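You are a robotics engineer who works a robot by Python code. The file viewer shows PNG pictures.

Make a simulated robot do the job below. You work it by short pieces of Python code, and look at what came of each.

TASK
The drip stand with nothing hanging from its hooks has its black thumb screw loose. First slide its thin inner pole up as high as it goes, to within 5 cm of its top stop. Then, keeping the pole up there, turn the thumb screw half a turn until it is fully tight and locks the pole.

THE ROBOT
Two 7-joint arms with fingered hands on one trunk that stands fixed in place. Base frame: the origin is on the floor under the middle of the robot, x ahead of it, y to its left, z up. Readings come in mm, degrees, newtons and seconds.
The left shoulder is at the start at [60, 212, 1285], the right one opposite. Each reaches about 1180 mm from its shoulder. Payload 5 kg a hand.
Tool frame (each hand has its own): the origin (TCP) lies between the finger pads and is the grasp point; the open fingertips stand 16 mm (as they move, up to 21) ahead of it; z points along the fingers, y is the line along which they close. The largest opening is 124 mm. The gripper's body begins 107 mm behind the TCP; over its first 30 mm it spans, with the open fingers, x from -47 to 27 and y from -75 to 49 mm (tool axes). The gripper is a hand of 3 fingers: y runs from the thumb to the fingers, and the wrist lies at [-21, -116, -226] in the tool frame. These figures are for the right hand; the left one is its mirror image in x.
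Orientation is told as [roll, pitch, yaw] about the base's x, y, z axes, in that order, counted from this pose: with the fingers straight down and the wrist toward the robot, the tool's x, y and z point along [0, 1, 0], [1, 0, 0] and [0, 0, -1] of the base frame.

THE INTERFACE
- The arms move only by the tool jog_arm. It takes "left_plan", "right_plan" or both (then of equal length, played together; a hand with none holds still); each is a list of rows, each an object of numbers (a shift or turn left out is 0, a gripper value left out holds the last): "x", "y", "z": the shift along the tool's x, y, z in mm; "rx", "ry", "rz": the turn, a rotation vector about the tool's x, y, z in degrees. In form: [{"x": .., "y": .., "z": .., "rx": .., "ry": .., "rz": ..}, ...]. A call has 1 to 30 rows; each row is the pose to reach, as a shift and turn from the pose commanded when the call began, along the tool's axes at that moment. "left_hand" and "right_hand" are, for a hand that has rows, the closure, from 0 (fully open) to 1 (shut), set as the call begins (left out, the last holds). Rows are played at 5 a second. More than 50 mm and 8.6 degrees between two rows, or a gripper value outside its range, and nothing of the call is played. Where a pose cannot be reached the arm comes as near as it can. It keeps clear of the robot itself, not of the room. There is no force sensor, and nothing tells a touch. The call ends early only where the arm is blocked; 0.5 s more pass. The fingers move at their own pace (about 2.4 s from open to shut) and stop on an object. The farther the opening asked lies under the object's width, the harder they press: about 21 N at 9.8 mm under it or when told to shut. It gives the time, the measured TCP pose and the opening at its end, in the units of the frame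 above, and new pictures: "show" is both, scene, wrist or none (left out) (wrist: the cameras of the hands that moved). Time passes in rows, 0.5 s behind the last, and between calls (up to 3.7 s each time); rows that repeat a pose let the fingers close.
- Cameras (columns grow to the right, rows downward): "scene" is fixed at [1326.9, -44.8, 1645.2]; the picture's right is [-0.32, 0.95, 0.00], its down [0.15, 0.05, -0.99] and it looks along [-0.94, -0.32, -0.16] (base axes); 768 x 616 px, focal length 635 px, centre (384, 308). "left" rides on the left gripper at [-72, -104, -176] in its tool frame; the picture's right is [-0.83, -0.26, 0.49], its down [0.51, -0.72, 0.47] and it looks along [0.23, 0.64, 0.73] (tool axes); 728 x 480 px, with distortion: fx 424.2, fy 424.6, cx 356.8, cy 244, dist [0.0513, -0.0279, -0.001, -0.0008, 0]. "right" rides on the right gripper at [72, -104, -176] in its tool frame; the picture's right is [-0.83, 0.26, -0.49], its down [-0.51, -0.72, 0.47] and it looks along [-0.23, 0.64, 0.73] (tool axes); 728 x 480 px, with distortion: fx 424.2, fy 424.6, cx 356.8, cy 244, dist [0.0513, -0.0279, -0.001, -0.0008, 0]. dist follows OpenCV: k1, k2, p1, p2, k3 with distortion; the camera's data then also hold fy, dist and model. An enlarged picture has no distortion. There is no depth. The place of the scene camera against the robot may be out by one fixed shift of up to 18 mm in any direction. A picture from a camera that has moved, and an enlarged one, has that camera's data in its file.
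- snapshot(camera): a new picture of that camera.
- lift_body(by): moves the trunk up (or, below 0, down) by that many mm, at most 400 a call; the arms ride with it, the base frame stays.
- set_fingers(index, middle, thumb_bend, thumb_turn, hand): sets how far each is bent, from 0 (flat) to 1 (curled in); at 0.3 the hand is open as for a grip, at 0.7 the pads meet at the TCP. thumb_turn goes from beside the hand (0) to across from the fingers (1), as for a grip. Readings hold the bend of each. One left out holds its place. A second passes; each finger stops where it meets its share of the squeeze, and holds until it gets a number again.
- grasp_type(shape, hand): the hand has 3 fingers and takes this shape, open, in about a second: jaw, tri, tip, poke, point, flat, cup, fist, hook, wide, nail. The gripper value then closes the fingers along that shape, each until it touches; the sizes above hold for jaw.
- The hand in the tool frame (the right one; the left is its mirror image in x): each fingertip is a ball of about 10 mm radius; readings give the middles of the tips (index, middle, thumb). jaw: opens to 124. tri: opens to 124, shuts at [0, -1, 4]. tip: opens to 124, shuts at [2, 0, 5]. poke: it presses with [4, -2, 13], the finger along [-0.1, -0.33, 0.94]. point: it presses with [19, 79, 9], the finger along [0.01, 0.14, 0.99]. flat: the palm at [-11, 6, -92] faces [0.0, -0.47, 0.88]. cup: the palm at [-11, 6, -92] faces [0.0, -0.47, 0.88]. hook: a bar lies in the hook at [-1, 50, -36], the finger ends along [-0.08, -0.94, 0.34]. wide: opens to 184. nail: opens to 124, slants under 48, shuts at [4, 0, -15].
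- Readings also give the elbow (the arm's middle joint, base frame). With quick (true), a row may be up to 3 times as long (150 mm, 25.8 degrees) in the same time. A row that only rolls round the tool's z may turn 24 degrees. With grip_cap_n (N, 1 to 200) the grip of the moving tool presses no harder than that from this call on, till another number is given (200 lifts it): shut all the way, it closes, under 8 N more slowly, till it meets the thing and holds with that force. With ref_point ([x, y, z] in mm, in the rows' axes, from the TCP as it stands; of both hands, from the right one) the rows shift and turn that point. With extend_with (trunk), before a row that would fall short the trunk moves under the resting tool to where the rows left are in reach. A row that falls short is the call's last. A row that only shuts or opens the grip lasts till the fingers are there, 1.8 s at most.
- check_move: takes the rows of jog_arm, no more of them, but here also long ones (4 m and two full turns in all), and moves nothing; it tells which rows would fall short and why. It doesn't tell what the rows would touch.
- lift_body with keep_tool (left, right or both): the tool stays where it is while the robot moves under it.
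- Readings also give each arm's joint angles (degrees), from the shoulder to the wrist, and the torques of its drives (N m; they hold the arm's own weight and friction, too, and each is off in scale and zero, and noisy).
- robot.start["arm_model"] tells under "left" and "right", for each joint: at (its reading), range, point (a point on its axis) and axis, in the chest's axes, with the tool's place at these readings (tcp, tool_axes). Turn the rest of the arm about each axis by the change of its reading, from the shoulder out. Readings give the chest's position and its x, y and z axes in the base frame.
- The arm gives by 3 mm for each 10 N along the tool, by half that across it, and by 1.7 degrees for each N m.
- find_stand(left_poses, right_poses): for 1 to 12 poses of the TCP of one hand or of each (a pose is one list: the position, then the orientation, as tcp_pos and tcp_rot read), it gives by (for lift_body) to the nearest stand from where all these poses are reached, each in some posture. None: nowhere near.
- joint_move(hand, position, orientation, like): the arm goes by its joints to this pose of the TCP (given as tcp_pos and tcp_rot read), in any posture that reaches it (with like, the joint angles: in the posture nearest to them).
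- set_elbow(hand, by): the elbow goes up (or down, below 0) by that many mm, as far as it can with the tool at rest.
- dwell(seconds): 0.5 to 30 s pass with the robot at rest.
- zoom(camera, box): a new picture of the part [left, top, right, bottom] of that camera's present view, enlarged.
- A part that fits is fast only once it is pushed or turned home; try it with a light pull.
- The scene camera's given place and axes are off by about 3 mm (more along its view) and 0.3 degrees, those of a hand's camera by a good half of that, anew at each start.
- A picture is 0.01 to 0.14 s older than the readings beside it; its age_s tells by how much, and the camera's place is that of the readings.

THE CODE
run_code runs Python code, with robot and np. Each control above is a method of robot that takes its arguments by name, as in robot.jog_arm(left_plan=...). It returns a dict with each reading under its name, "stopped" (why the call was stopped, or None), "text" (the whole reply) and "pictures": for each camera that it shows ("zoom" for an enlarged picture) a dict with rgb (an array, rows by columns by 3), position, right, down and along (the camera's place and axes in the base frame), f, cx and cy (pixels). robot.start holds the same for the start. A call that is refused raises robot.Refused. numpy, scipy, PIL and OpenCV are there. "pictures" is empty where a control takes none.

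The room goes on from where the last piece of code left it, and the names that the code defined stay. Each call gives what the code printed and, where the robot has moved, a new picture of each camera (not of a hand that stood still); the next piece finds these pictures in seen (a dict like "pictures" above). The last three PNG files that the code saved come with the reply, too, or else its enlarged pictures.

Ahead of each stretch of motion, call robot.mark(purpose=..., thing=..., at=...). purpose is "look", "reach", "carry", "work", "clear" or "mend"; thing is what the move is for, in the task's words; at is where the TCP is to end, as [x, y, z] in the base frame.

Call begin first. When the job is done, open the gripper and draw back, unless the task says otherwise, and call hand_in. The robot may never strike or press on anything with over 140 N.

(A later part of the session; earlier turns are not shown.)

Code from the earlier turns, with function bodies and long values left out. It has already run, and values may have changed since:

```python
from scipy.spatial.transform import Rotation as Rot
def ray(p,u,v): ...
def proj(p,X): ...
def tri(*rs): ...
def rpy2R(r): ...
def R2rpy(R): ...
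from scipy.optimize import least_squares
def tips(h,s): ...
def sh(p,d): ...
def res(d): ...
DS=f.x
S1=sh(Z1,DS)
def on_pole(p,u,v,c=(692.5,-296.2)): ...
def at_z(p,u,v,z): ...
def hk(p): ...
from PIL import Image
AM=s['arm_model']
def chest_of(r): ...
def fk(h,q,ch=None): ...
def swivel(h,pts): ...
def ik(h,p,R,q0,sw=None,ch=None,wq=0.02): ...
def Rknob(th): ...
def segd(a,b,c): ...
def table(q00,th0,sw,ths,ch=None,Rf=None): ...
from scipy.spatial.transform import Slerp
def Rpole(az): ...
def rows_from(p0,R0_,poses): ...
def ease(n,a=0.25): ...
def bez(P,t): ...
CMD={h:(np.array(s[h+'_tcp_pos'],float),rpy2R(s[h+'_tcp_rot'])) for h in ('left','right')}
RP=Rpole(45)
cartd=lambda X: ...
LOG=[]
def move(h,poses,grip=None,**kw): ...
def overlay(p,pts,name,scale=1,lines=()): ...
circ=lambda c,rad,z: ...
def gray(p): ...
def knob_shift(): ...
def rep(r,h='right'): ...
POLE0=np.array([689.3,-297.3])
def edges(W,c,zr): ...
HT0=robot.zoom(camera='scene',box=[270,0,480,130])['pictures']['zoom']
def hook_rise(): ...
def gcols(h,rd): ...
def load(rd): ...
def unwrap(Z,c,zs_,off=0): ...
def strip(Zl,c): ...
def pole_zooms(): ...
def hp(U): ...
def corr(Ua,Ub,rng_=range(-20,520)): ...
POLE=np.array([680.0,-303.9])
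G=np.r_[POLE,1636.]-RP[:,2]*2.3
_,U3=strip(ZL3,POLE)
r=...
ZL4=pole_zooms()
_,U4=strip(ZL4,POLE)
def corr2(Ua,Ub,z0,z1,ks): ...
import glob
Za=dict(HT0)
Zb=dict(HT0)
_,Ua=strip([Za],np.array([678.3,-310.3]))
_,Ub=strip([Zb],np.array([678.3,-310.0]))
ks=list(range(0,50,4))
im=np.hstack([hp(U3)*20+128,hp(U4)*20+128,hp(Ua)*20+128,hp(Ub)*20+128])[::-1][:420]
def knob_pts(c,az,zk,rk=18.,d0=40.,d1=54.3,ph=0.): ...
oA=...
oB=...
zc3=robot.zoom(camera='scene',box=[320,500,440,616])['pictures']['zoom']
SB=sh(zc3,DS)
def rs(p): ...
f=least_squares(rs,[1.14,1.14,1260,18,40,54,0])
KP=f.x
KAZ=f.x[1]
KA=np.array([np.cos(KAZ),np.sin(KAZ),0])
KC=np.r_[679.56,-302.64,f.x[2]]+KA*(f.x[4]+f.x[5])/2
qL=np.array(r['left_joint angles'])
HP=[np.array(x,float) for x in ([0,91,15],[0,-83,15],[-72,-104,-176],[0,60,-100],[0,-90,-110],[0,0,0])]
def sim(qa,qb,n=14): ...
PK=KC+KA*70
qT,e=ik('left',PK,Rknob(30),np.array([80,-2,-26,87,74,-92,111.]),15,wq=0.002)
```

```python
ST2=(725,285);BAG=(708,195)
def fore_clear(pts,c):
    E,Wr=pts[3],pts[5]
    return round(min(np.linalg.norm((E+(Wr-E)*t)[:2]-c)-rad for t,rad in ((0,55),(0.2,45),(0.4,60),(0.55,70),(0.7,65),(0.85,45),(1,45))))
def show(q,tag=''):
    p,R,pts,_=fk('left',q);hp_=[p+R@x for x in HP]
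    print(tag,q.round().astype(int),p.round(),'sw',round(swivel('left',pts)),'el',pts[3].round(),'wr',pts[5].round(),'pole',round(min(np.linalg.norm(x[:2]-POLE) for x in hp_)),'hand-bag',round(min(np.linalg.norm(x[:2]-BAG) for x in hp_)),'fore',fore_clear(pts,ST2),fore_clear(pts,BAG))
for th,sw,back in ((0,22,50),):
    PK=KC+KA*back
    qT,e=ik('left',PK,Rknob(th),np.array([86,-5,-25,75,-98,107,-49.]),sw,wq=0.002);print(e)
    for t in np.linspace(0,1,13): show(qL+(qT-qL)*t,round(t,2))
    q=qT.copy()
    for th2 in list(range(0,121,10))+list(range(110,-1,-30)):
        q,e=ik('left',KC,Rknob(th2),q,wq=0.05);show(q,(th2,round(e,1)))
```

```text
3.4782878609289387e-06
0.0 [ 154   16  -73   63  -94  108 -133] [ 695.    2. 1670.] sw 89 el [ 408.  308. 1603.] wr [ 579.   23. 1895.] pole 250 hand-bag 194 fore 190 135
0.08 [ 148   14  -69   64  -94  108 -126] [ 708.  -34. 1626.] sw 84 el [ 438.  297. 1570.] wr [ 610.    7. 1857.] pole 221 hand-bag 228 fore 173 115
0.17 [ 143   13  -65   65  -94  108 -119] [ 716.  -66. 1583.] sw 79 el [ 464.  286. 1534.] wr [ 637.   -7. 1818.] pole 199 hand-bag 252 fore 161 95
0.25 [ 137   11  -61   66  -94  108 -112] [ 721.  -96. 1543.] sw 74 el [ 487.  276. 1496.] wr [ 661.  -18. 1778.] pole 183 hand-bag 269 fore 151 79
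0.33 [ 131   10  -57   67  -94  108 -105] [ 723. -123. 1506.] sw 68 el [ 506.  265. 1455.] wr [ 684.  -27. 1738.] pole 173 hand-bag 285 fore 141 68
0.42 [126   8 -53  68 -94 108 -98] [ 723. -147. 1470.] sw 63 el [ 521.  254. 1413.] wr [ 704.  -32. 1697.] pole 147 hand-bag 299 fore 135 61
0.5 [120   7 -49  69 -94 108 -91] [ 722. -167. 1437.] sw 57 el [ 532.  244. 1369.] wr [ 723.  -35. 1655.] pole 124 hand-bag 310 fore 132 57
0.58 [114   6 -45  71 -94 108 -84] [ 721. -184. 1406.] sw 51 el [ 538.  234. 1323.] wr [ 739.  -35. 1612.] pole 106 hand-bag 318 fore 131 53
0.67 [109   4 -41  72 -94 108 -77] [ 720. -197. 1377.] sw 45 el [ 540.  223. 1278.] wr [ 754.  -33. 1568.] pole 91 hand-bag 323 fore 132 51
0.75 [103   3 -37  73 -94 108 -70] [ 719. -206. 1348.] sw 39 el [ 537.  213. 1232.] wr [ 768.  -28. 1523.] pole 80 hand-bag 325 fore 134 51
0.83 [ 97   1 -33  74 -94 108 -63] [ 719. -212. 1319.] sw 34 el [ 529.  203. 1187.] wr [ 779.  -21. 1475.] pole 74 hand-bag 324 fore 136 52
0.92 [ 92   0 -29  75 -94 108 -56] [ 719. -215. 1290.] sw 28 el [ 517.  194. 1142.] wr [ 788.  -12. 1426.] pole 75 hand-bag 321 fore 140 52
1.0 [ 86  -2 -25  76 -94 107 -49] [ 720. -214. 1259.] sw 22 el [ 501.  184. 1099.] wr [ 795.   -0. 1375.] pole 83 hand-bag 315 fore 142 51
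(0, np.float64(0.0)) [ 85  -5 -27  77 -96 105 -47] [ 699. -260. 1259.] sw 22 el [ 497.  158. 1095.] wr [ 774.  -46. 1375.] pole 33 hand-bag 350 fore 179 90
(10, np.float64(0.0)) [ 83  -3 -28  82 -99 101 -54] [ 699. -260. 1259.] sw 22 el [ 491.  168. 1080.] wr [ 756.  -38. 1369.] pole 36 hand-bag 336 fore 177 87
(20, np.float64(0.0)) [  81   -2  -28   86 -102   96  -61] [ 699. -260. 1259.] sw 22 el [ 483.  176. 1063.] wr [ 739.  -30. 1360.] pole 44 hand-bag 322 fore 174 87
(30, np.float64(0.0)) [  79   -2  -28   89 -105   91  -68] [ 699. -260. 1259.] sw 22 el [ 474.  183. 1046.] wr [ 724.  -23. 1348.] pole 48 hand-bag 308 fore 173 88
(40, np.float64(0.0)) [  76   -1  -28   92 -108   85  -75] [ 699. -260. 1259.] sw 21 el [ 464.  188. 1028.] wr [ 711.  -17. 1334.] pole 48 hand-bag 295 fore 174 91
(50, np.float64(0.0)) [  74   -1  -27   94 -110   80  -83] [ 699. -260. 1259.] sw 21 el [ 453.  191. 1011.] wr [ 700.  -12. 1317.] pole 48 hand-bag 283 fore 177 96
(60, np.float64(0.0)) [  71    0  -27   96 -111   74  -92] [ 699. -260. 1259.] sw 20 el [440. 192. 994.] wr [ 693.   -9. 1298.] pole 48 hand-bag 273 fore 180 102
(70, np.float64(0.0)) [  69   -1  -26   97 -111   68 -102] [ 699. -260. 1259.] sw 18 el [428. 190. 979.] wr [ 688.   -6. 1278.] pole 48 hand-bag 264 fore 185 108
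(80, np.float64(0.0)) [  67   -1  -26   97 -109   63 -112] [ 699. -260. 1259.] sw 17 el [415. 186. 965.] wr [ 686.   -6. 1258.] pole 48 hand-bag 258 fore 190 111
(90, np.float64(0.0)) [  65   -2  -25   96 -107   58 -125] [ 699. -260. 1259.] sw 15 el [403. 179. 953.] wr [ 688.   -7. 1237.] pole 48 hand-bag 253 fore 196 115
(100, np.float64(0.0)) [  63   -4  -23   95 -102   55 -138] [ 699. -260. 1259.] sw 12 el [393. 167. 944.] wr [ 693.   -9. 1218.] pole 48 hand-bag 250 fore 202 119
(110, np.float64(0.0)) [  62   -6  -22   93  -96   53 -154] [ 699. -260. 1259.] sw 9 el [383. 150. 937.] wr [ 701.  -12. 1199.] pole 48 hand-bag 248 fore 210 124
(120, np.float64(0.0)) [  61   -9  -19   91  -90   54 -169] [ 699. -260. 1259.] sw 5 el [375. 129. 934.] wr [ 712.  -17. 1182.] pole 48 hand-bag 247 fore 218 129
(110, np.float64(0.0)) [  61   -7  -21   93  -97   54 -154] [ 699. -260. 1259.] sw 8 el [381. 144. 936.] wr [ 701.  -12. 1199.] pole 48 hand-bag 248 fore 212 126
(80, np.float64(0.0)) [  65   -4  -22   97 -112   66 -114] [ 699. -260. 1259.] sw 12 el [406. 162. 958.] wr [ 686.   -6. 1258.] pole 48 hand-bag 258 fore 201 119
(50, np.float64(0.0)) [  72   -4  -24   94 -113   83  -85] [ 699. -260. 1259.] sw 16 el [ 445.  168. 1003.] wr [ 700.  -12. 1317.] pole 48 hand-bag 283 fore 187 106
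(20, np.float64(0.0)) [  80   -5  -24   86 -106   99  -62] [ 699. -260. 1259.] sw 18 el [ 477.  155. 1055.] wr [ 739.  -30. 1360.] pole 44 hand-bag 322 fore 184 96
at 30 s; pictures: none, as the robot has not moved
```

```python
def spheres(q):
    p,R,pts,_=fk('left',q);E,Wr,S=pts[3],pts[5],pts[1]
    L=[(E+(Wr-E)*t,rad) for t,rad in ((0,60),(0.2,50),(0.4,62),(0.55,70),(0.7,65),(0.85,45),(1,48))]+[(S+(E-S)*t,50) for t in (0.6,0.8)]
    Hd=[(p+R@np.array(x),rad) for x,rad in (([0,45,0],25),([0,-45,0],25),([-72,-104,-176],25),([0,20,-90],50),([10,-70,-130],50))]
    return L,Hd
def boxd(X,lo,hi): return np.linalg.norm(np.maximum(0,np.maximum(np.array(lo)-X,X-np.array(hi))))
def clear(q):
    L,Hd=spheres(q)
    bag=min(boxd(X,(645,160,1500),(775,235,1850))-rad for X,rad in L+Hd)
    line=min(np.linalg.norm(X[:2]-BAG)-rad-10 for X,rad in L+Hd)
    pole=min(np.linalg.norm(X[:2]-POLE)-rad-10 for X,rad in Hd)
    rh=min(boxd(X,(430,-430,1570),(720,-250,1760))-rad for X,rad in L+Hd)
    head=min(np.linalg.norm(X-(130,0,1470))-rad-130 for X,rad in L+Hd)
    return np.round([bag,line,pole,rh,head])
def legclear(qa,qb): return np.min([clear(qa+(qb-qa)*t) for t in np.linspace(0,1,25)],0)
print('now',clear(qL),'direct',legclear(qL,qT))
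for via,sw in (((660,-180,1290),18),((620,-170,1300),15),((580,-170,1300),12),((620,-170,1300),25)):
    qv,e=ik('left',np.array(via,float),Rknob(0),qT,sw,wq=0.002)
    print(via,qv.round(),round(e,1),legclear(qL,qv))
    q=qv.copy();cs=[]
    for t in np.linspace(0,1,10):
        q,e=ik('left',bez([via,KC+KA*90+[-10,0,0],KC+KA*40],t),Rknob(0),q,wq=0.05);cs.append(clear(q))
    print('   then',q.round(),round(e,1),round(swivel('left',fk('left',q)[2])),np.min(cs,0))
```

```text
now [ 63. 125. 215. 174. 124.] direct [-13.  39.  57.  88. 124.]
(660, -180, 1290) [ 82.  -1. -21.  89. -92. 112. -40.] 0.0 [ -2.  42.  77.  82. 124.]
   then [ 85.  -3. -24.  76. -96. 109. -49.] 0.0 20 [109.  31.  53. 220. 221.]
(620, -170, 1300) [ 80.  -1. -20.  96. -91. 114. -34.] 0.1 [  6.  57.  80.  74. 124.]
   then [ 85.  -4. -23.  76. -97. 109. -49.] 0.0 19 [ 95.  35.  53. 214. 221.]
(580, -170, 1300) [ 78.  -1. -20. 103. -90. 114. -29.] 0.2 [ 14.  71.  80.  66. 124.]
   then [ 85.  -4. -23.  76. -97. 109. -49.] 0.0 19 [ 95.  37.  53. 214. 221.]
(620, -170, 1300) [ 83.   5. -26.  96. -85. 107. -34.] 0.0 [ -7.  40.  87.  90. 124.]
   then [ 87.   0. -29.  76. -91. 104. -49.] 0.0 27 [ 95.  20.  53. 214. 226.]
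at 30 s; pictures: none, as the robot has not moved
```

```python
from scipy.optimize import minimize
PK=KC+KA*45
qT,e=ik('left',PK,Rknob(0),qT,20,wq=0.002);print(qT.round(),clear(qT))
def clearf(q):
    L,Hd=spheres(q)
    return np.array([min(boxd(X,(645,160,1500),(775,235,1850))-rad for X,rad in L+Hd),min(np.linalg.norm(X[:2]-BAG)-rad-10 for X,rad in L+Hd),
      min(np.linalg.norm(X[:2]-POLE)-rad-10 for X,rad in Hd),min(boxd(X,(430,-430,1570),(720,-250,1760))-rad for X,rad in L+Hd),min(np.linalg.norm(X-(130,0,1470))-rad-130 for X,rad in L+Hd)])
want=np.array([62,55,52,65,70.]);rg=np.array(AM['left']['range'])
def rsv(qv):
    o=[]
    for a,b in ((qL,qv),(qv,qT)):
        for t in np.linspace(0.1,0.95,8): o+=list(np.maximum(0,want-clearf(a+(b-a)*t)))
    return np.r_[o,(qv-(qL+qT)/2)*0.12]
f=least_squares(rsv,(qL+qT)/2+[-5,-5,5,15,0,0,0],bounds=(rg[:,0]+5,rg[:,1]-5),diff_step=1e-3,max_nfev=25)
qv=f.x;print(qv.round(1),legclear(qL,qv),legclear(qv,qT))
for a,b in ((qL,qv),(qv,qT)):
    for t in np.linspace(0,1,6): show(a+(b-a)*t,clear(a+(b-a)*t))
```

```text
[ 85.  -3. -24.  76. -96. 109. -49.] [160.  49.  58. 239. 222.]
[ 113.    11.5  -45.   114.4 -106.5  108.4 -107.8] [ 61. 123. 115.  64. 124.] [ 62.  49.  54.  86. 155.]
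[ 63. 125. 215. 174. 124.] [ 154   16  -73   63  -94  108 -133] [ 695.    2. 1670.] sw 89 el [ 408.  308. 1603.] wr [ 579.   23. 1895.] pole 250 hand-bag 194 fore 190 135
[ 62. 123. 177. 107. 133.] [ 146   15  -68   73  -97  108 -128] [ 682.  -55. 1593.] sw 85 el [ 448.  303. 1554.] wr [ 577.  -25. 1823.] pole 212 hand-bag 251 fore 192 133
[ 65. 127. 141.  76. 146.] [ 138   14  -62   84  -99  108 -123] [ 654. -100. 1527.] sw 80 el [ 482.  297. 1499.] wr [ 556.  -55. 1758.] pole 197 hand-bag 299 fore 189 137
[ 69. 127. 117.  64. 160.] [ 129   13  -56   94 -102  108 -118] [ 615. -131. 1472.] sw 74 el [ 508.  292. 1440.] wr [ 524.  -66. 1701.] pole 148 hand-bag 339 fore 163 139
[ 75. 132. 120.  68. 176.] [ 121   12  -51  104 -104  108 -113] [ 569. -149. 1429.] sw 67 el [ 525.  287. 1378.] wr [ 486.  -59. 1652.] pole 123 hand-bag 360 fore 145 144
[100. 125. 141.  88. 155.] [ 113   11  -45  114 -107  108 -108] [ 521. -155. 1396.] sw 60 el [ 534.  283. 1314.] wr [ 445.  -36. 1608.] pole 133 hand-bag 372 fore 136 140
[100. 125. 141.  88. 155.] [ 113   11  -45  114 -107  108 -108] [ 521. -155. 1396.] sw 60 el [ 534.  283. 1314.] wr [ 445.  -36. 1608.] pole 133 hand-bag 372 fore 136 140
[ 72. 113. 108.  87. 198.] [ 107    9  -41  107 -104  108  -96] [ 555. -176. 1393.] sw 51 el [ 537.  261. 1269.] wr [ 519.  -33. 1600.] pole 108 hand-bag 350 fore 134 126
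[ 62.  90.  81.  93. 203.] [ 102    6  -37   99 -102  108  -84] [ 595. -192. 1380.] sw 42 el [ 535.  239. 1225.] wr [ 595.  -27. 1574.] pole 92 hand-bag 336 fore 140 102
[ 69.  69.  64. 108. 210.] [  96    3  -32   91 -100  109  -73] [ 639. -204. 1355.] sw 34 el [ 528.  217. 1180.] wr [ 669.  -19. 1528.] pole 86 hand-bag 314 fore 153 79
[110.  54.  58. 165. 216.] [ 91   0 -28  84 -98 109 -61] [ 681. -212. 1315.] sw 27 el [ 516.  195. 1137.] wr [ 737.  -11. 1461.] pole 84 hand-bag 309 fore 151 64
[160.  49.  58. 239. 222.] [ 85  -3 -24  76 -96 109 -49] [ 718. -219. 1259.] sw 20 el [ 499.  173. 1095.] wr [ 793.   -5. 1375.] pole 78 hand-bag 319 fore 150 59
at 30 s; pictures: none, as the robot has not moved
```

```python
robot.mark(purpose='work',thing='keep the inner pole at its top stop, easing the pull',at=(G+[0,0,3]).round().tolist())
r=move('right',[(G+[0,0,3],RP)]);print(load(r),r['right_opening'],r['right_fingertips'])
pv,Rv,_,_=fk('left',qv)
robot.mark(purpose='reach',thing='black thumb screw',at=(KC+KA*5).round().tolist())
r=robot.joint_move(hand='left',position=pv.round(1).tolist(),orientation=R2rpy(Rv).round(2).tolist(),like=qv.round(1).tolist())
LOG.append(r);print(r['text']);print(load(r),knob_shift())
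```

```text
(4.0, [3.7, None, 6.3, None, 4.1, 3.1, 5.8]) 12.4 [[8.8, 15.2, 3.3], [-14.6, 14.6, 5.6], [-0.3, -13.6, 3.4]]
clock: 33.5
left_tcp_pos: [523.4, -155.8, 1395.7]
left_tcp_rot: [-14.6, -0.6, -23.9]
left_opening: 123.7
left_shape: jaw
left_bend: [0.3, 0.3, 0.3, 0.97]
left_fingertips: [[-8.7, 70.9, 4.5], [16.4, 70.7, 5.1], [-0.1, -72.5, 1.5]]
left_joint angles: [132.0, 23.6, -66.1, 114.2, -92.5, 86.0, -104.2]
left_joint torques: [49.39, -1.11, 17.99, -7.3, -0.8, -1.2, -0.14]
left_elbow: [482.0, 374.8, 1443.8]
right_tcp_pos: [677.7, -306.1, 1640.2]
right_tcp_rot: [90.1, -0.2, -44.8]
right_opening: 12.3
right_shape: jaw
right_bend: [0.67, 0.66, 0.66, 1.0]
right_fingertips: [[8.8, 15.2, 3.3], [-14.6, 14.6, 5.6], [0.5, -13.1, 3.2]]
right_joint angles: [98.4, 56.1, -17.9, 118.7, 50.9, -75.7, 122.5]
right_joint torques: [29.01, 6.35, 11.64, 0.74, -0.94, 2.17, 0.27]
right_elbow: [336.4, -603.3, 1247.3]
trunk travel left (down, up): [-475.0, 88.0]
chest position: [42.2, 0.4, 1290.6]
chest axes: [[0.9197, 0.0001, -0.3927], [0.0, 1.0, 0.0002], [0.3927, -0.0002, 0.9197]]
(1.2, [0.7, None, 1.1, None, -1.6, 2.0, 2.3]) (-2.4, 6.5, 0.7)
at 34 s; pictures: scene, left, 124_zoom.png
```

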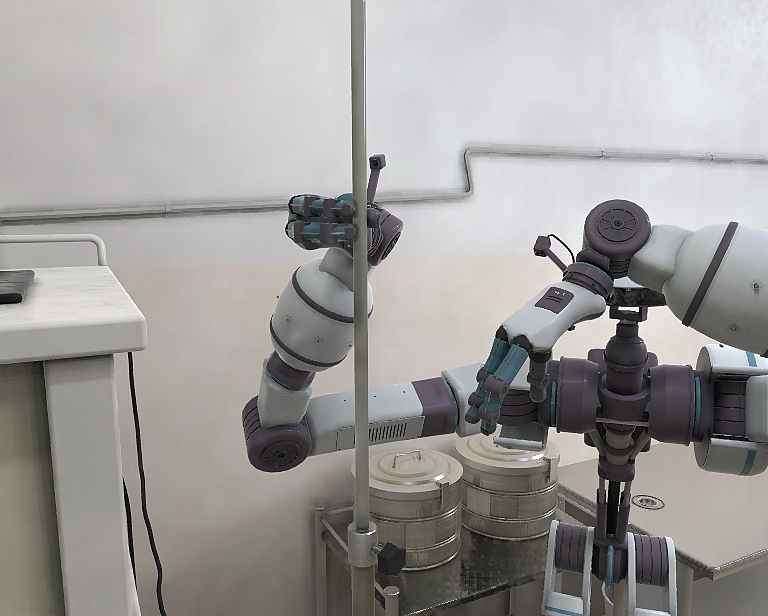

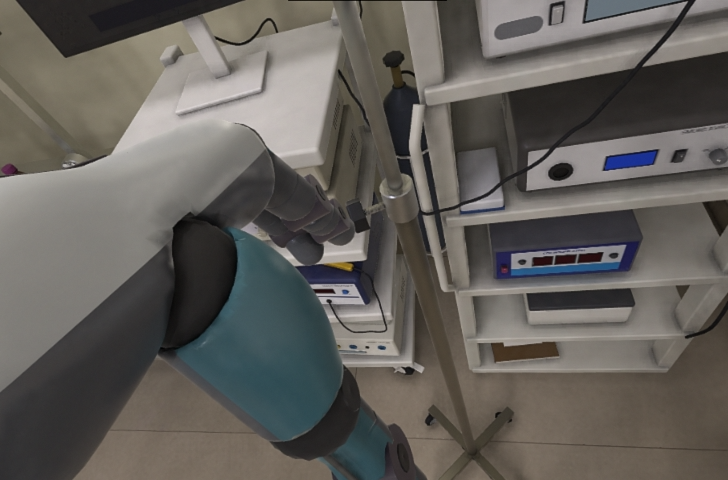

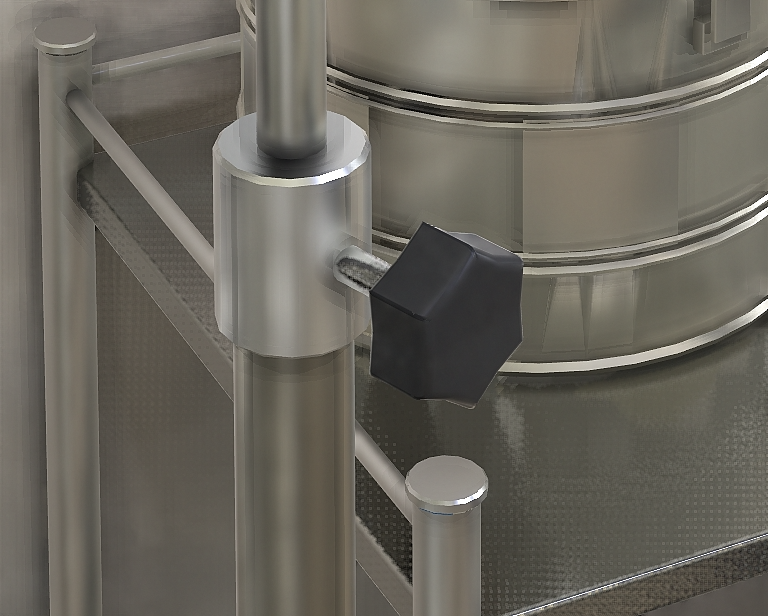

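```python
CH=chest_of(r);qL=np.array(r['left_joint angles']);show(qL,clear(qL))
CMD['left']=(np.array(r['left_tcp_pos'],float),rpy2R(r['left_tcp_rot']));print(pv.round(1),R2rpy(Rv).round(1))
PC=np.array([679.56,-302.64])
def knob_lines(c,az,ph=0,zk=None):
    K=knob_pts(c,az,zk or KP[2],KP[3],KP[4],KP[5],ph);gs=(30,90,150,210,270,330,30)
    return [[K[(f_,g)] for g in gs] for f_ in 'io']+[[K[('i',g)],K[('o',g)]] for g in gs[:6]]
zl=robot.zoom(camera='left',box=[325,165,435,240])['pictures']['zoom']
overlay(zl,[],'o1.png',1,knob_lines(PC,KAZ)+[circ(PC,17.5,1279.8)])
pa,Ra=CMD['left'];sl=Slerp([0,1],Rot.from_matrix([Ra,Rknob(0)]))
for MID in (np.array([600,-175,1275.]),np.array([640,-195,1265.])):
    q=qL.copy()
    for t in np.linspace(0.2,1,5):
        q,e=ik('left',pa+(MID-pa)*t,sl(t).as_matrix(),q,wq=0.05);show(q,clear(q))
    for sw in (30,20):
        q2,e=ik('left',MID,Rknob(0),q,sw,wq=0.002);show(q2,('sw',round(e,1),clear(q2)))
```

```text
[114. 169. 141.  88. 154.] [ 132   24  -66  114  -92   86 -104] [ 521. -155. 1397.] sw 86 el [ 483.  374. 1443.] wr [ 444.  -36. 1608.] pole 133 hand-bag 372 fore 203 181
[ 521.2 -155.3 1396.4] [-14.7  -0.6 -24. ]
[ 73. 131. 132.  85. 195.] [128  23 -67 108 -85  87 -93] [ 539. -160. 1372.] sw 83 el [ 495.  370. 1413.] wr [ 509.  -35. 1591.] pole 133 hand-bag 343 fore 178 141
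[ 39.  94. 128.  96. 209.] [123  24 -67 104 -77  86 -81] [ 554. -163. 1347.] sw 79 el [ 502.  375. 1376.] wr [ 568.  -23. 1559.] pole 138 hand-bag 318 fore 148 104
[ 22.  62. 125. 127. 224.] [118  25 -67 101 -69  83 -69] [ 569. -167. 1323.] sw 76 el [ 505.  384. 1334.] wr [ 619.   -5. 1513.] pole 143 hand-bag 299 fore 123 72
[ 40.  41. 122. 182. 241.] [112  27 -68 100 -62  78 -57] [ 585. -171. 1299.] sw 74 el [ 503.  398. 1289.] wr [ 655.   17. 1455.] pole 145 hand-bag 273 fore 98 51
[ 90.  23. 117. 236. 258.] [106  29 -68 100 -56  71 -45] [ 600. -175. 1275.] sw 73 el [ 493.  415. 1244.] wr [ 675.   39. 1391.] pole 144 hand-bag 242 fore 83 33
('sw', np.float64(0.0), array([115.,  52., 117., 236., 262.])) [ 82   8 -30 100 -83 102 -34] [ 600. -175. 1275.] sw 30 el [ 483.  264. 1061.] wr [ 675.   39. 1391.] pole 144 hand-bag 242 fore 129 62
('sw', np.float64(0.0), array([115.,  65., 117., 236., 254.])) [ 78   2 -23 100 -89 110 -33] [ 600. -175. 1275.] sw 20 el [ 473.  213. 1037.] wr [ 675.   39. 1391.] pole 144 hand-bag 242 fore 150 75
[ 68. 127. 124.  81. 197.] [128  23 -67 107 -85  87 -93] [ 547. -164. 1370.] sw 82 el [ 497.  366. 1411.] wr [ 517.  -39. 1589.] pole 126 hand-bag 345 fore 175 137
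[ 30.  86. 113.  88. 206.] [123  23 -68 101 -78  86 -83] [ 570. -171. 1343.] sw 79 el [ 506.  365. 1372.] wr [ 584.  -31. 1555.] pole 125 hand-bag 323 fore 143 96
[ 22.  50. 103. 118. 219.] [117  23 -68  97 -70  84 -72] [ 593. -179. 1317.] sw 76 el [ 512.  368. 1330.] wr [ 643.  -17. 1507.] pole 123 hand-bag 308 fore 116 60
[ 48.  23.  93. 175. 234.] [112  24 -68  94 -63  80 -60] [ 617. -187. 1291.] sw 73 el [ 512.  374. 1284.] wr [6.870e+02 1.000e+00 1.447e+03] pole 117 hand-bag 290 fore 94 33
[100.   8.  81. 241. 249.] [106  25 -68  92 -57  73 -49] [ 640. -195. 1265.] sw 71 el [ 507.  383. 1238.] wr [ 715.   19. 1381.] pole 106 hand-bag 270 fore 76 18
('sw', np.float64(0.0), array([137.,  40.,  81., 241., 253.])) [ 83   6 -31  92 -85 102 -39] [ 640. -195. 1265.] sw 30 el [ 491.  245. 1073.] wr [ 715.   19. 1381.] pole 106 hand-bag 270 fore 129 50
('sw', np.float64(0.0), array([137.,  58.,  81., 241., 246.])) [ 80   0 -24  92 -92 110 -39] [ 640. -195. 1265.] sw 20 el [ 480.  197. 1050.] wr [ 715.   19. 1381.] pole 106 hand-bag 270 fore 149 68
at 34 s; pictures: o1.png
```

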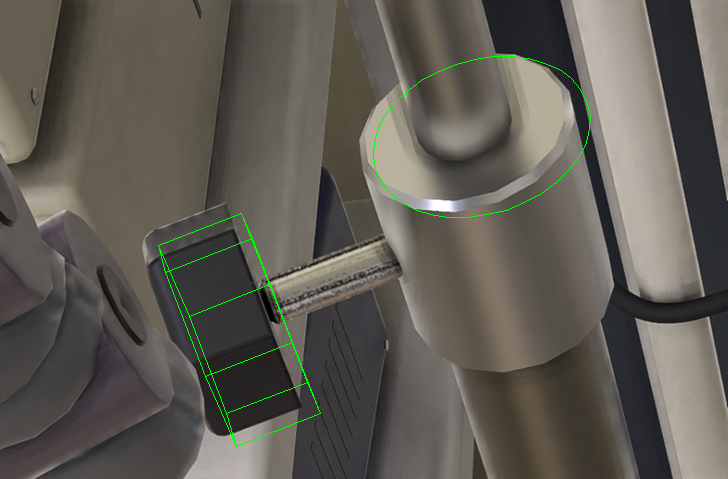

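```python
SIDE=np.array([np.sin(KAZ),-np.cos(KAZ),0])
MID=KC-SIDE*175+KA*10+[0,0,8];print(MID)
pathL=[(bez([pa,pa+[-10,-10,-70],MID],t),sl(t).as_matrix()) for t in ease(16)]
q=qL.copy();cs=[]
for p,R in pathL:
    q,e=ik('left',p,R,q,wq=0.05);cs.append(clear(q))
show(q,np.min(cs,0))
q2,e=ik('left',MID,Rknob(0),q,22,wq=0.002);show(q2,e)
ck=robot.check_move(left_plan=rows_from(pa,Ra,pathL))['text'];print(ck)
if ck.startswith('every') and np.min(cs)>45:
    robot.mark(purpose='reach',thing='black thumb screw',at=(KC+KA*5).round().tolist())
    r=move('left',pathL,grip=0.3);CH=chest_of(r)
    show(np.array(r['left_joint angles']),'now')
    dz=fk('left',q2)[2][3][2]-r['left_elbow'][2];print(dz)
    r=robot.set_elbow(hand='left',by=float(round(dz)));LOG.append(r);CH=chest_of(r)
    show(np.array(r['left_joint angles']),'after');print(r['text']);print(load(r),knob_shift())
```

```text
[ 544.42626826 -177.58379054 1266.74756397]
[ 48.  60. 139.  85. 158.] [105  31 -68 109 -58  67 -40] [ 544. -178. 1267.] sw 73 el [ 484.  432. 1236.] wr [ 619.   36. 1383.] pole 181 hand-bag 244 fore 111 70
3.7299043701164184e-05 [ 75   3 -25 109 -88 108 -27] [ 544. -178. 1267.] sw 22 el [ 459.  225. 1015.] wr [ 619.   36. 1383.] pole 181 hand-bag 244 fore 172 106
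every row is in reach
left fingertips at the last pose, as now bent (base frame): [[548.0, -185.0, 1196.0], [525.0, -175.0, 1197.0], [541.0, -179.0, 1339.0]]
now [103  31 -66 109 -59  68 -39] [ 542. -177. 1268.] sw 71 el [ 483.  430. 1227.] wr [ 617.   38. 1384.] pole 184 hand-bag 243 fore 113 72
-207.37463073033211
after [ 76   6 -28 109 -85 105 -27] [ 542. -177. 1267.] sw 26 el [ 463.  247. 1024.] wr [ 617.   37. 1382.] pole 184 hand-bag 244 fore 165 102
clock: 39.0
left_tcp_pos: [541.5, -176.9, 1267.4]
left_tcp_rot: [154.8, 89.9, -139.9]
left_opening: 88.9
left_shape: jaw
left_bend: [0.42, 0.42, 0.41, 0.99]
left_fingertips: [[-7.6, 52.7, 4.7], [15.5, 54.0, 4.4], [-0.7, -54.1, 4.4]]
left_joint angles: [76.3, 6.3, -27.7, 109.4, -85.4, 104.6, -27.4]
left_joint torques: [53.46, -3.57, 11.62, 5.06, 0.34, -2.12, -0.39]
left_elbow: [462.3, 249.3, 1026.7]
right_tcp_pos: [678.3, -305.8, 1639.6]
right_tcp_rot: [90.1, -0.2, -44.8]
right_opening: 12.0
right_shape: jaw
right_bend: [0.68, 0.67, 0.67, 1.0]
right_fingertips: [[8.8, 15.2, 3.3], [-16.9, 14.5, 4.6], [0.9, -14.2, 3.0]]
right_joint angles: [98.0, 56.2, -17.9, 118.8, 50.8, -75.5, 122.5]
right_joint torques: [28.81, 6.04, 11.88, 1.12, -0.64, 2.27, 0.28]
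right_elbow: [336.0, -602.3, 1247.7]
trunk travel left (down, up): [-475.0, 88.0]
chest position: [42.4, -0.4, 1291.5]
chest axes: [[0.9208, 0.0001, -0.3901], [0.0, 1.0, 0.0003], [0.3901, -0.0003, 0.9208]]
(1.1, [0.4, None, 1.5, None, -4.1, 2.5, 2.5]) (-2.2, 6.5, 0.7)
at 39 s; pictures: scene, left, 130_zoom.png
```

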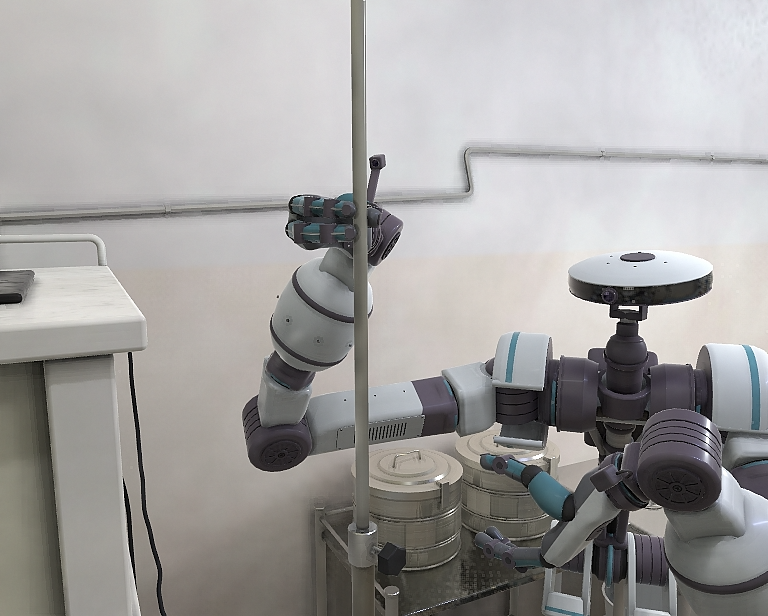

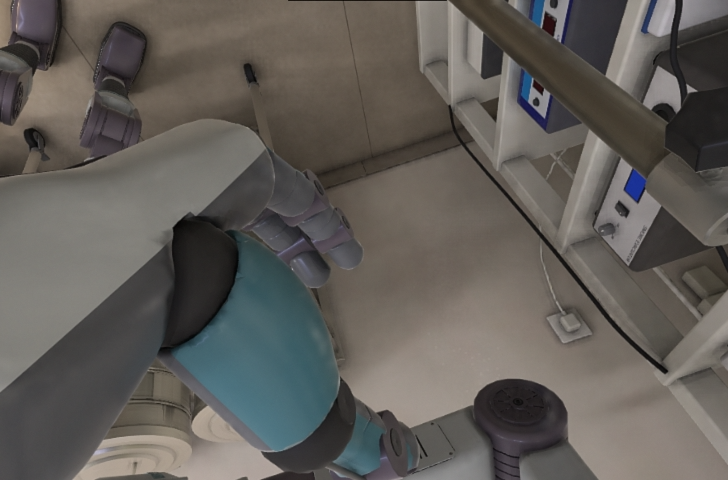

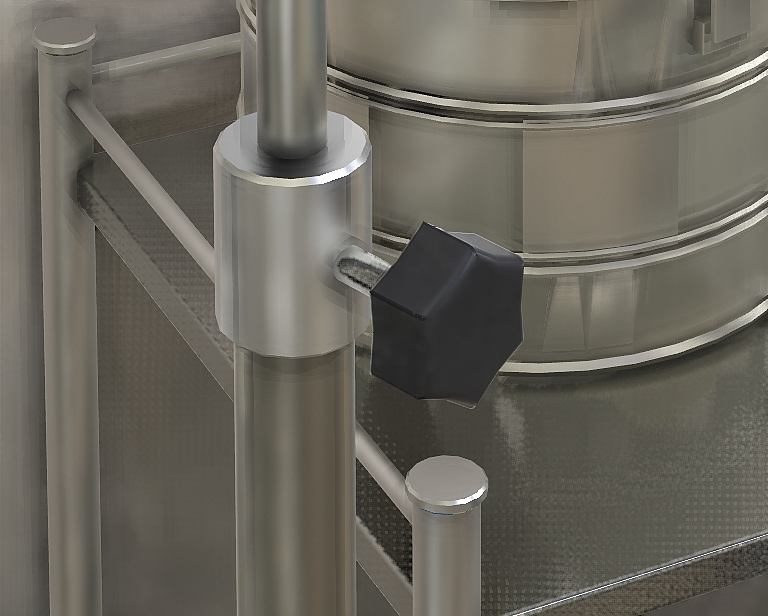

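```python
CMD['left']=(np.array([542.0,-177.0,1267.4]),Rknob(0))
GK=KC+KA*5+[0.3,0.5,0]
pa=CMD['left'][0].copy()
pathL=[(bez([pa,GK-SIDE*40+KA*25,GK+KA*25,GK],t),Rknob(0)) for t in ease(10)]
robot.mark(purpose='reach',thing='black thumb screw',at=GK.round().tolist())
r=move('left',pathL,grip=0.47);CH=chest_of(r)
show(np.array(r['left_joint angles']),'now');print(r['text']);print(load(r),knob_shift(),GK)
zl=robot.zoom(camera='left',box=[290,220,480,420])['pictures']['zoom']
zs=robot.zoom(camera='scene',box=[330,496,460,616])['pictures']['zoom']
overlay(zl,tips('left',r),'o1.png',1,knob_lines(PC,KAZ)+[circ(PC,17.5,1279.8)])
overlay(sh(zs,DS),tips('left',r),'o2.png',1,knob_lines(PC,KAZ))
```

```text
now [ 95   8 -49  77 -76  89 -48] [ 701. -255. 1257.] sw 48 el [ 523.  253. 1161.] wr [ 777.  -42. 1373.] pole 38 hand-bag 347 fore 121 43
clock: 41.6
left_tcp_pos: [701.2, -256.6, 1257.8]
left_tcp_rot: [158.0, 89.8, -136.8]
left_opening: 65.6
left_shape: jaw
left_bend: [0.49, 0.49, 0.49, 1.0]
left_fingertips: [[-8.3, 41.8, 4.8], [15.5, 42.9, 5.4], [-0.3, -43.5, 3.4]]
left_joint angles: [95.2, 8.2, -48.6, 77.1, -75.5, 88.7, -48.5]
left_joint torques: [65.83, -2.95, 17.53, 6.36, 0.58, -1.73, -0.36]
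left_elbow: [522.4, 253.3, 1160.4]
right_tcp_pos: [678.1, -305.9, 1639.5]
right_tcp_rot: [90.1, -0.1, -44.8]
right_opening: 11.8
right_shape: jaw
right_bend: [0.68, 0.67, 0.67, 1.0]
right_fingertips: [[8.8, 15.2, 3.3], [-16.9, 14.5, 4.6], [0.9, -14.2, 3.0]]
right_joint angles: [97.9, 56.2, -17.9, 118.8, 50.9, -75.5, 122.5]
right_joint torques: [28.82, 5.56, 11.72, 1.05, -0.85, 1.99, 0.26]
right_elbow: [336.0, -602.3, 1247.7]
left joints allow a turn about the tool's z of: [120.0, -300.0]
trunk travel left (down, up): [-475.0, 88.0]
chest position: [42.3, -0.4, 1291.6]
chest axes: [[0.9209, 0.0001, -0.3898], [0.0, 1.0, 0.0003], [0.3898, -0.0003, 0.9209]]
(0.6, [0.4, None, 1.1, None, -2.3, 1.2, 2.1]) (-2.2, 6.5, 0.71) [ 701.66247918 -254.67905909 1258.74756397]
at 42 s; pictures: scene, left, o1.png, o2.png
```

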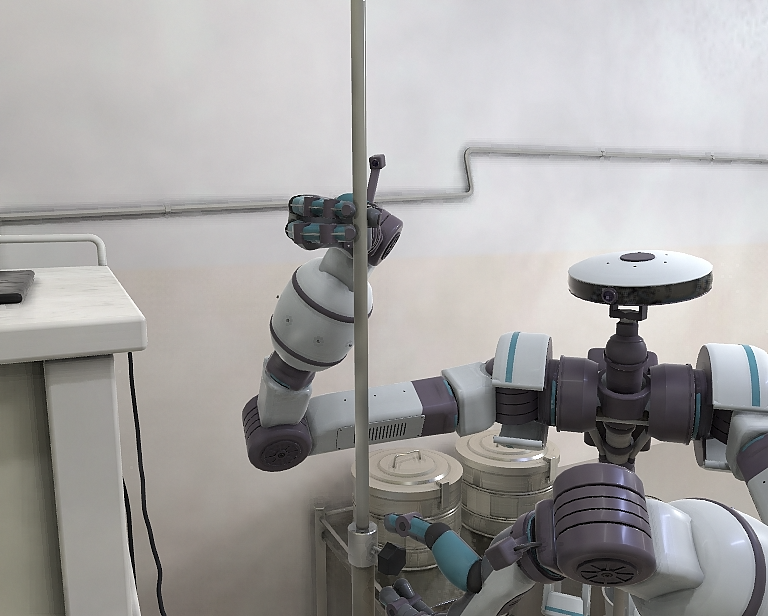

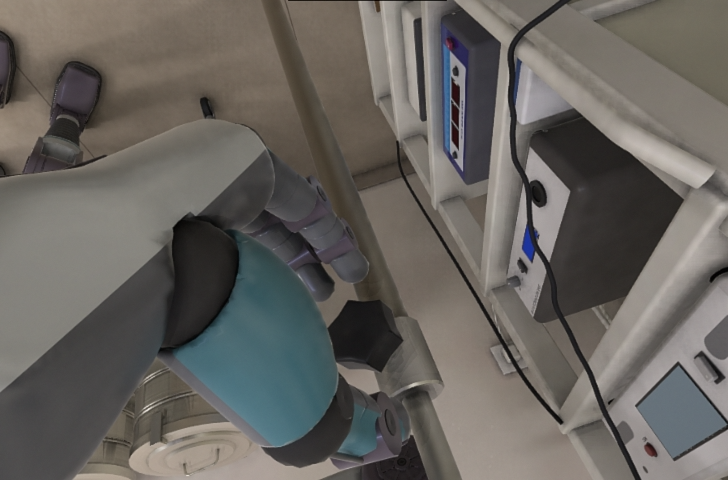

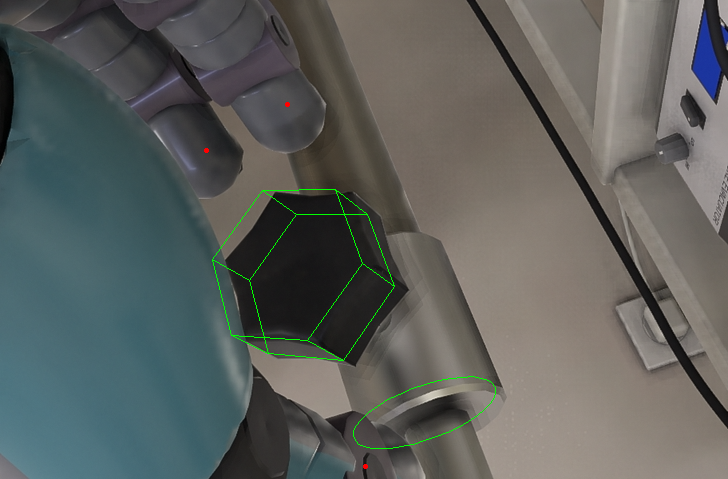

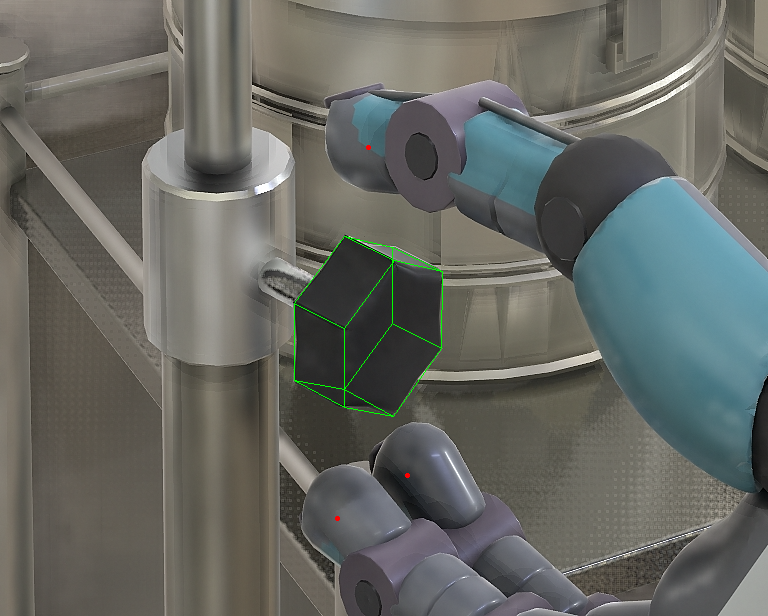

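```python
KC=np.array([700.8,-259.0,1259.4]);GK=KC+KA*5
r=move('left',[(GK,Rknob(0))]*7,grip=1.0);CH=chest_of(r)
print(r['text']);print(load(r),GK)
def kviews(r,ph=0,names=('o1.png','o2.png')):
    c=KC[:2]-KA[:2]*(KP[4]+KP[5])/2
    zl=robot.zoom(camera='left',box=[300,260,450,390])['pictures']['zoom']
    zs=robot.zoom(camera='scene',box=[330,496,460,616])['pictures']['zoom']
    for Z,nm,gam in ((zl,names[0],0.6),(sh(zs,DS),names[1],0.7)):
        Z=dict(Z);Z['rgb']=(255*(Z['rgb']/255.)**gam).astype(np.uint8)
        K=knob_pts(c,KAZ,KC[2],KP[3],KP[4],KP[5],ph)
        overlay(Z,list(K.values()),nm,1)
    return zl,zs
V0=kviews(r)
```

```text
clock: 43.5
left_tcp_pos: [701.2, -255.2, 1257.9]
left_tcp_rot: [139.6, 89.8, -155.3]
left_opening: 24.4
left_shape: jaw
left_bend: [0.61, 0.65, 0.6, 1.0]
left_fingertips: [[-8.4, 22.9, 5.3], [14.9, 16.6, 4.3], [0.1, -27.4, 3.9]]
left_joint angles: [95.3, 8.1, -48.6, 76.8, -75.5, 88.8, -48.7]
left_joint torques: [66.87, -3.39, 18.25, 5.79, 0.63, -1.95, -0.39]
left_elbow: [522.7, 249.7, 1161.0]
right_tcp_pos: [678.2, -305.9, 1639.5]
right_tcp_rot: [90.1, -0.1, -44.8]
right_opening: 11.8
right_shape: jaw
right_bend: [0.68, 0.67, 0.67, 1.0]
right_fingertips: [[8.8, 15.2, 3.3], [-16.9, 14.5, 4.6], [0.9, -14.2, 3.0]]
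right_joint angles: [97.9, 56.2, -17.9, 118.8, 50.9, -75.5, 122.5]
right_joint torques: [29.2, 5.7, 11.36, 1.66, -0.83, 2.02, 0.21]
right_elbow: [336.0, -602.3, 1247.7]
left joints allow a turn about the tool's z of: [120.0, -300.0]
trunk travel left (down, up): [-475.0, 88.0]
chest position: [42.3, -0.4, 1291.6]
chest axes: [[0.9209, 0.0001, -0.3898], [0.0, 1.0, 0.0003], [0.3898, -0.0003, 0.9209]]
(0.5, [1.0, None, 0.3, None, -2.5, 1.3, 0.9]) [ 702.88719265 -254.45647418 1259.4       ]
at 44 s; pictures: scene, left, o1.png, o2.png
```

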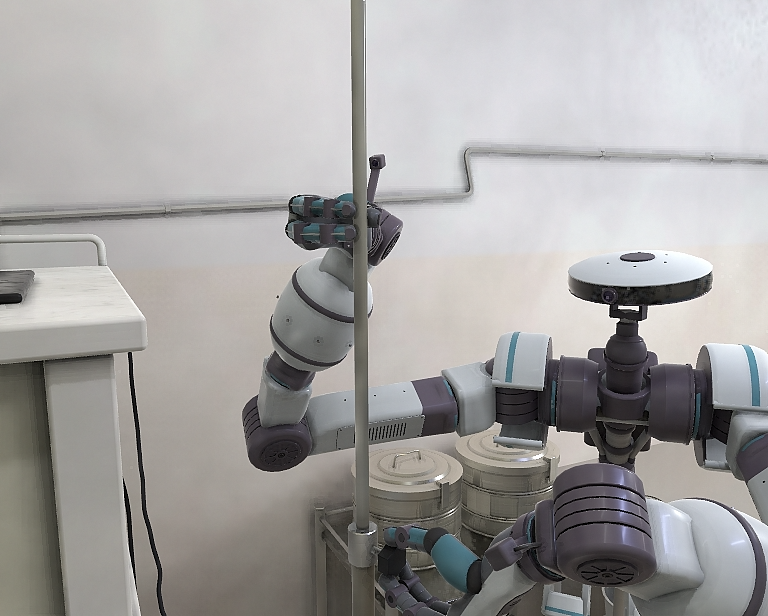

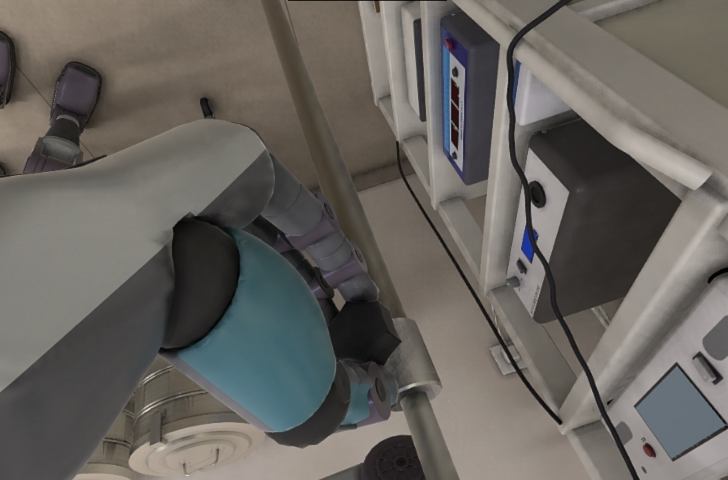

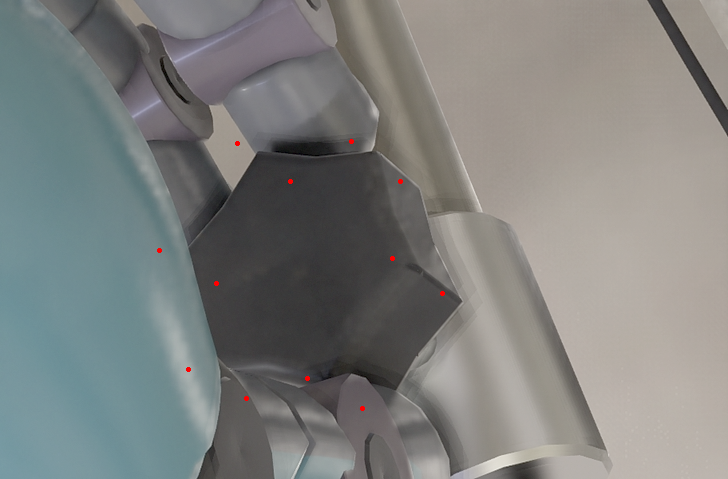

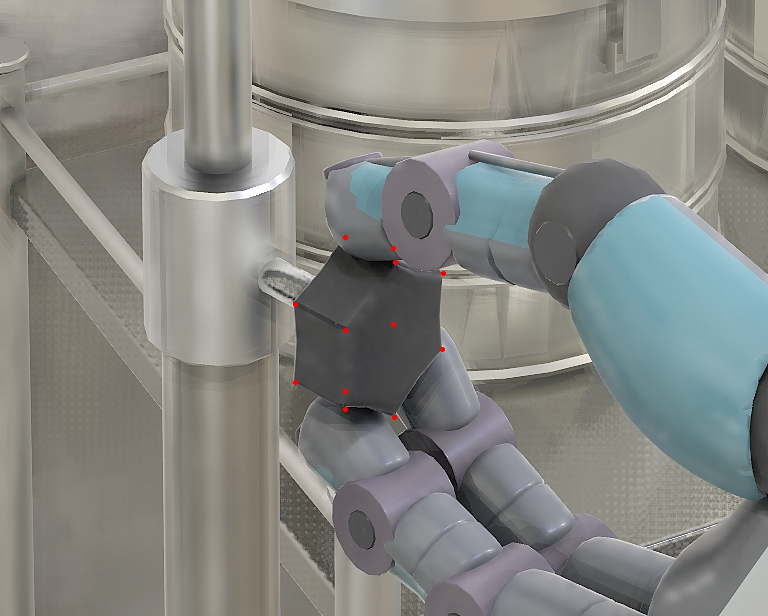

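```python
offK=np.array([-2.2,-1.3,0]);AX=GK+Rknob(0)@offK
def kpose(th,off=None): 
    o=offK if off is None else off
    return (AX-Rknob(th)@o,Rknob(th))
robot.mark(purpose='work',thing='turn the black thumb screw tight',at=kpose(105)[0].round().tolist())
r=move('left',[kpose(105*t) for t in ease(17,0.2)]);CH=chest_of(r)
show(np.array(r['left_joint angles']),'now');print(r['text']);print(load(r),CMD['left'][0])
V1=kviews(r,105)
```

```text
now [  71    9  -38   93  -84   37 -146] [ 706. -257. 1256.] sw 33 el [432. 263. 984.] wr [ 704.   -8. 1205.] pole 54 hand-bag 245 fore 153 80
clock: 47.4
left_tcp_pos: [706.8, -257.1, 1257.2]
left_tcp_rot: [-90.0, -15.0, -24.6]
left_opening: 20.9
left_shape: jaw
left_bend: [0.62, 0.68, 0.6, 1.0]
left_fingertips: [[-7.9, 21.2, 5.3], [16.7, 14.0, 4.1], [0.0, -25.1, 2.8]]
left_joint angles: [70.6, 8.8, -38.4, 93.4, -84.1, 37.2, -146.2]
left_joint torques: [64.35, -6.17, 18.29, 9.98, 0.97, -4.45, 0.19]
left_elbow: [432.4, 262.6, 989.3]
right_tcp_pos: [678.3, -305.9, 1639.5]
right_tcp_rot: [90.1, -0.1, -44.8]
right_opening: 11.8
right_shape: jaw
right_bend: [0.68, 0.67, 0.67, 1.0]
right_fingertips: [[8.8, 15.2, 3.3], [-16.9, 14.5, 4.6], [0.9, -14.2, 3.0]]
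right_joint angles: [98.0, 56.1, -17.9, 118.8, 50.9, -75.6, 122.5]
right_joint torques: [28.08, 6.7, 12.11, 0.81, -0.89, 1.97, 0.22]
right_elbow: [336.0, -602.3, 1247.7]
left joints allow a turn about the tool's z of: [10.0, -360.0]
trunk travel left (down, up): [-475.0, 88.0]
chest position: [42.5, -0.5, 1291.5]
chest axes: [[0.9208, 0.0002, -0.3901], [0.0, 1.0, 0.0004], [0.3901, -0.0004, 0.9208]]
(0.5, [-0.9, None, 2.0, None, -2.0, 1.1, 1.2]) [ 706.54482678 -256.1367083  1258.91142794]
at 47 s; pictures: scene, left, o1.png, o2.png
```

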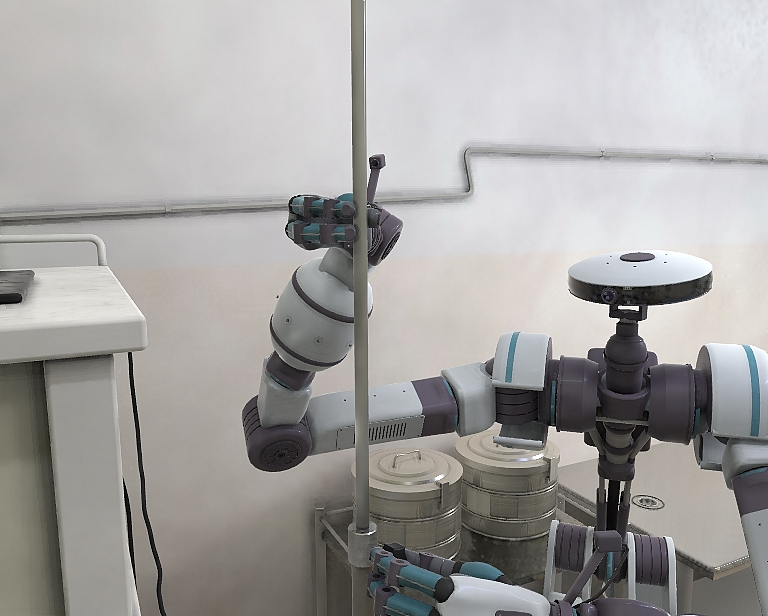

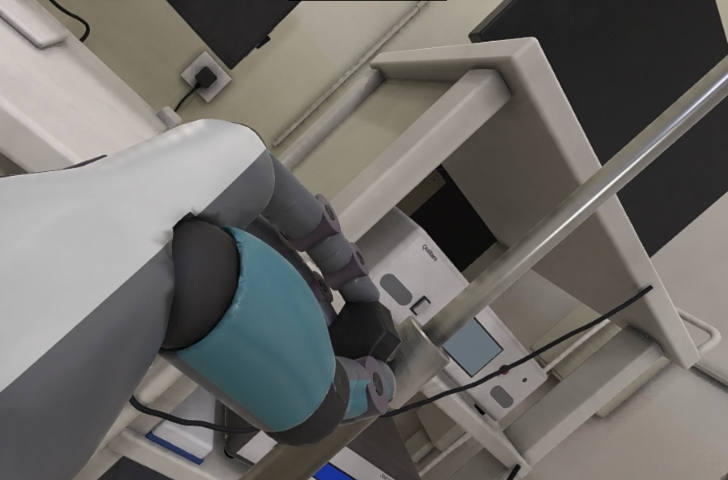

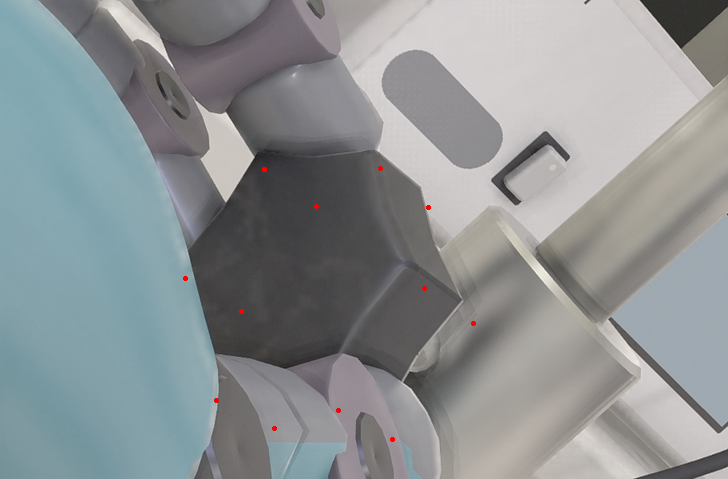

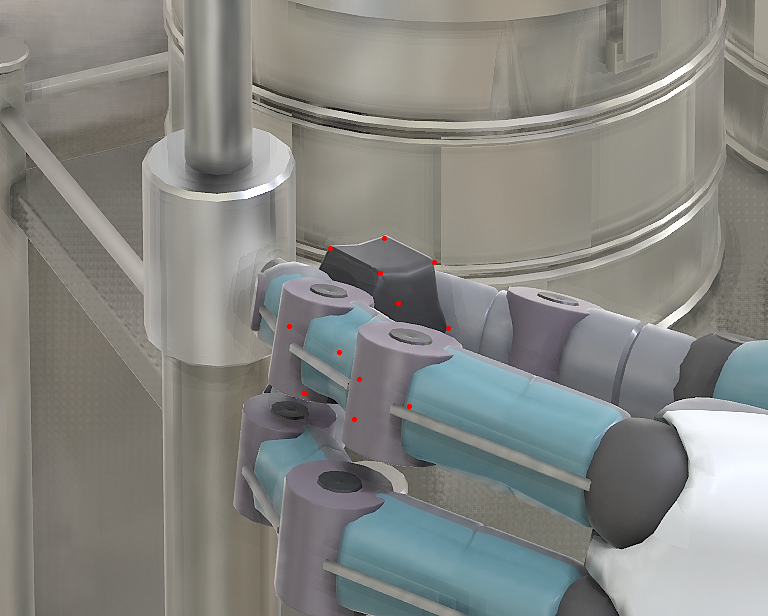

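```python
off2=np.array([2.3,-0.6,0])
robot.mark(purpose='reach',thing='black thumb screw: second grip, the wrist being at its limit',at=kpose(15,off2)[0].round().tolist())
ps=[kpose(105)]*3+[kpose(105-90*t,offK+(off2-offK)*t) for t in ease(12,0.2)]
r=move('left',ps,grip=0.55);CH=chest_of(r)
show(np.array(r['left_joint angles']),'now');print(r['left_tcp_pos'],CMD['left'][0].round(1),r['left_opening'],r['left_fingertips'],load(r))
V2=kviews(r,105)
```

```text
now [ 97  13 -55  82 -76  76 -59] [ 708. -256. 1260.] sw 56 el [ 521.  292. 1173.] wr [ 755.  -30. 1366.] pole 43 hand-bag 328 fore 104 29
[706.3, -257.6, 1260.6] [ 707.  -256.4 1260.7] 55.5 [[-9.0, 36.7, 5.4], [16.5, 37.8, 5.6], [0.4, -39.4, 3.5]] (0.6, [1.0, None, 0.6, None, -3.6, 1.8, 0.5])
at 52 s; pictures: scene, left, o1.png, o2.png
```

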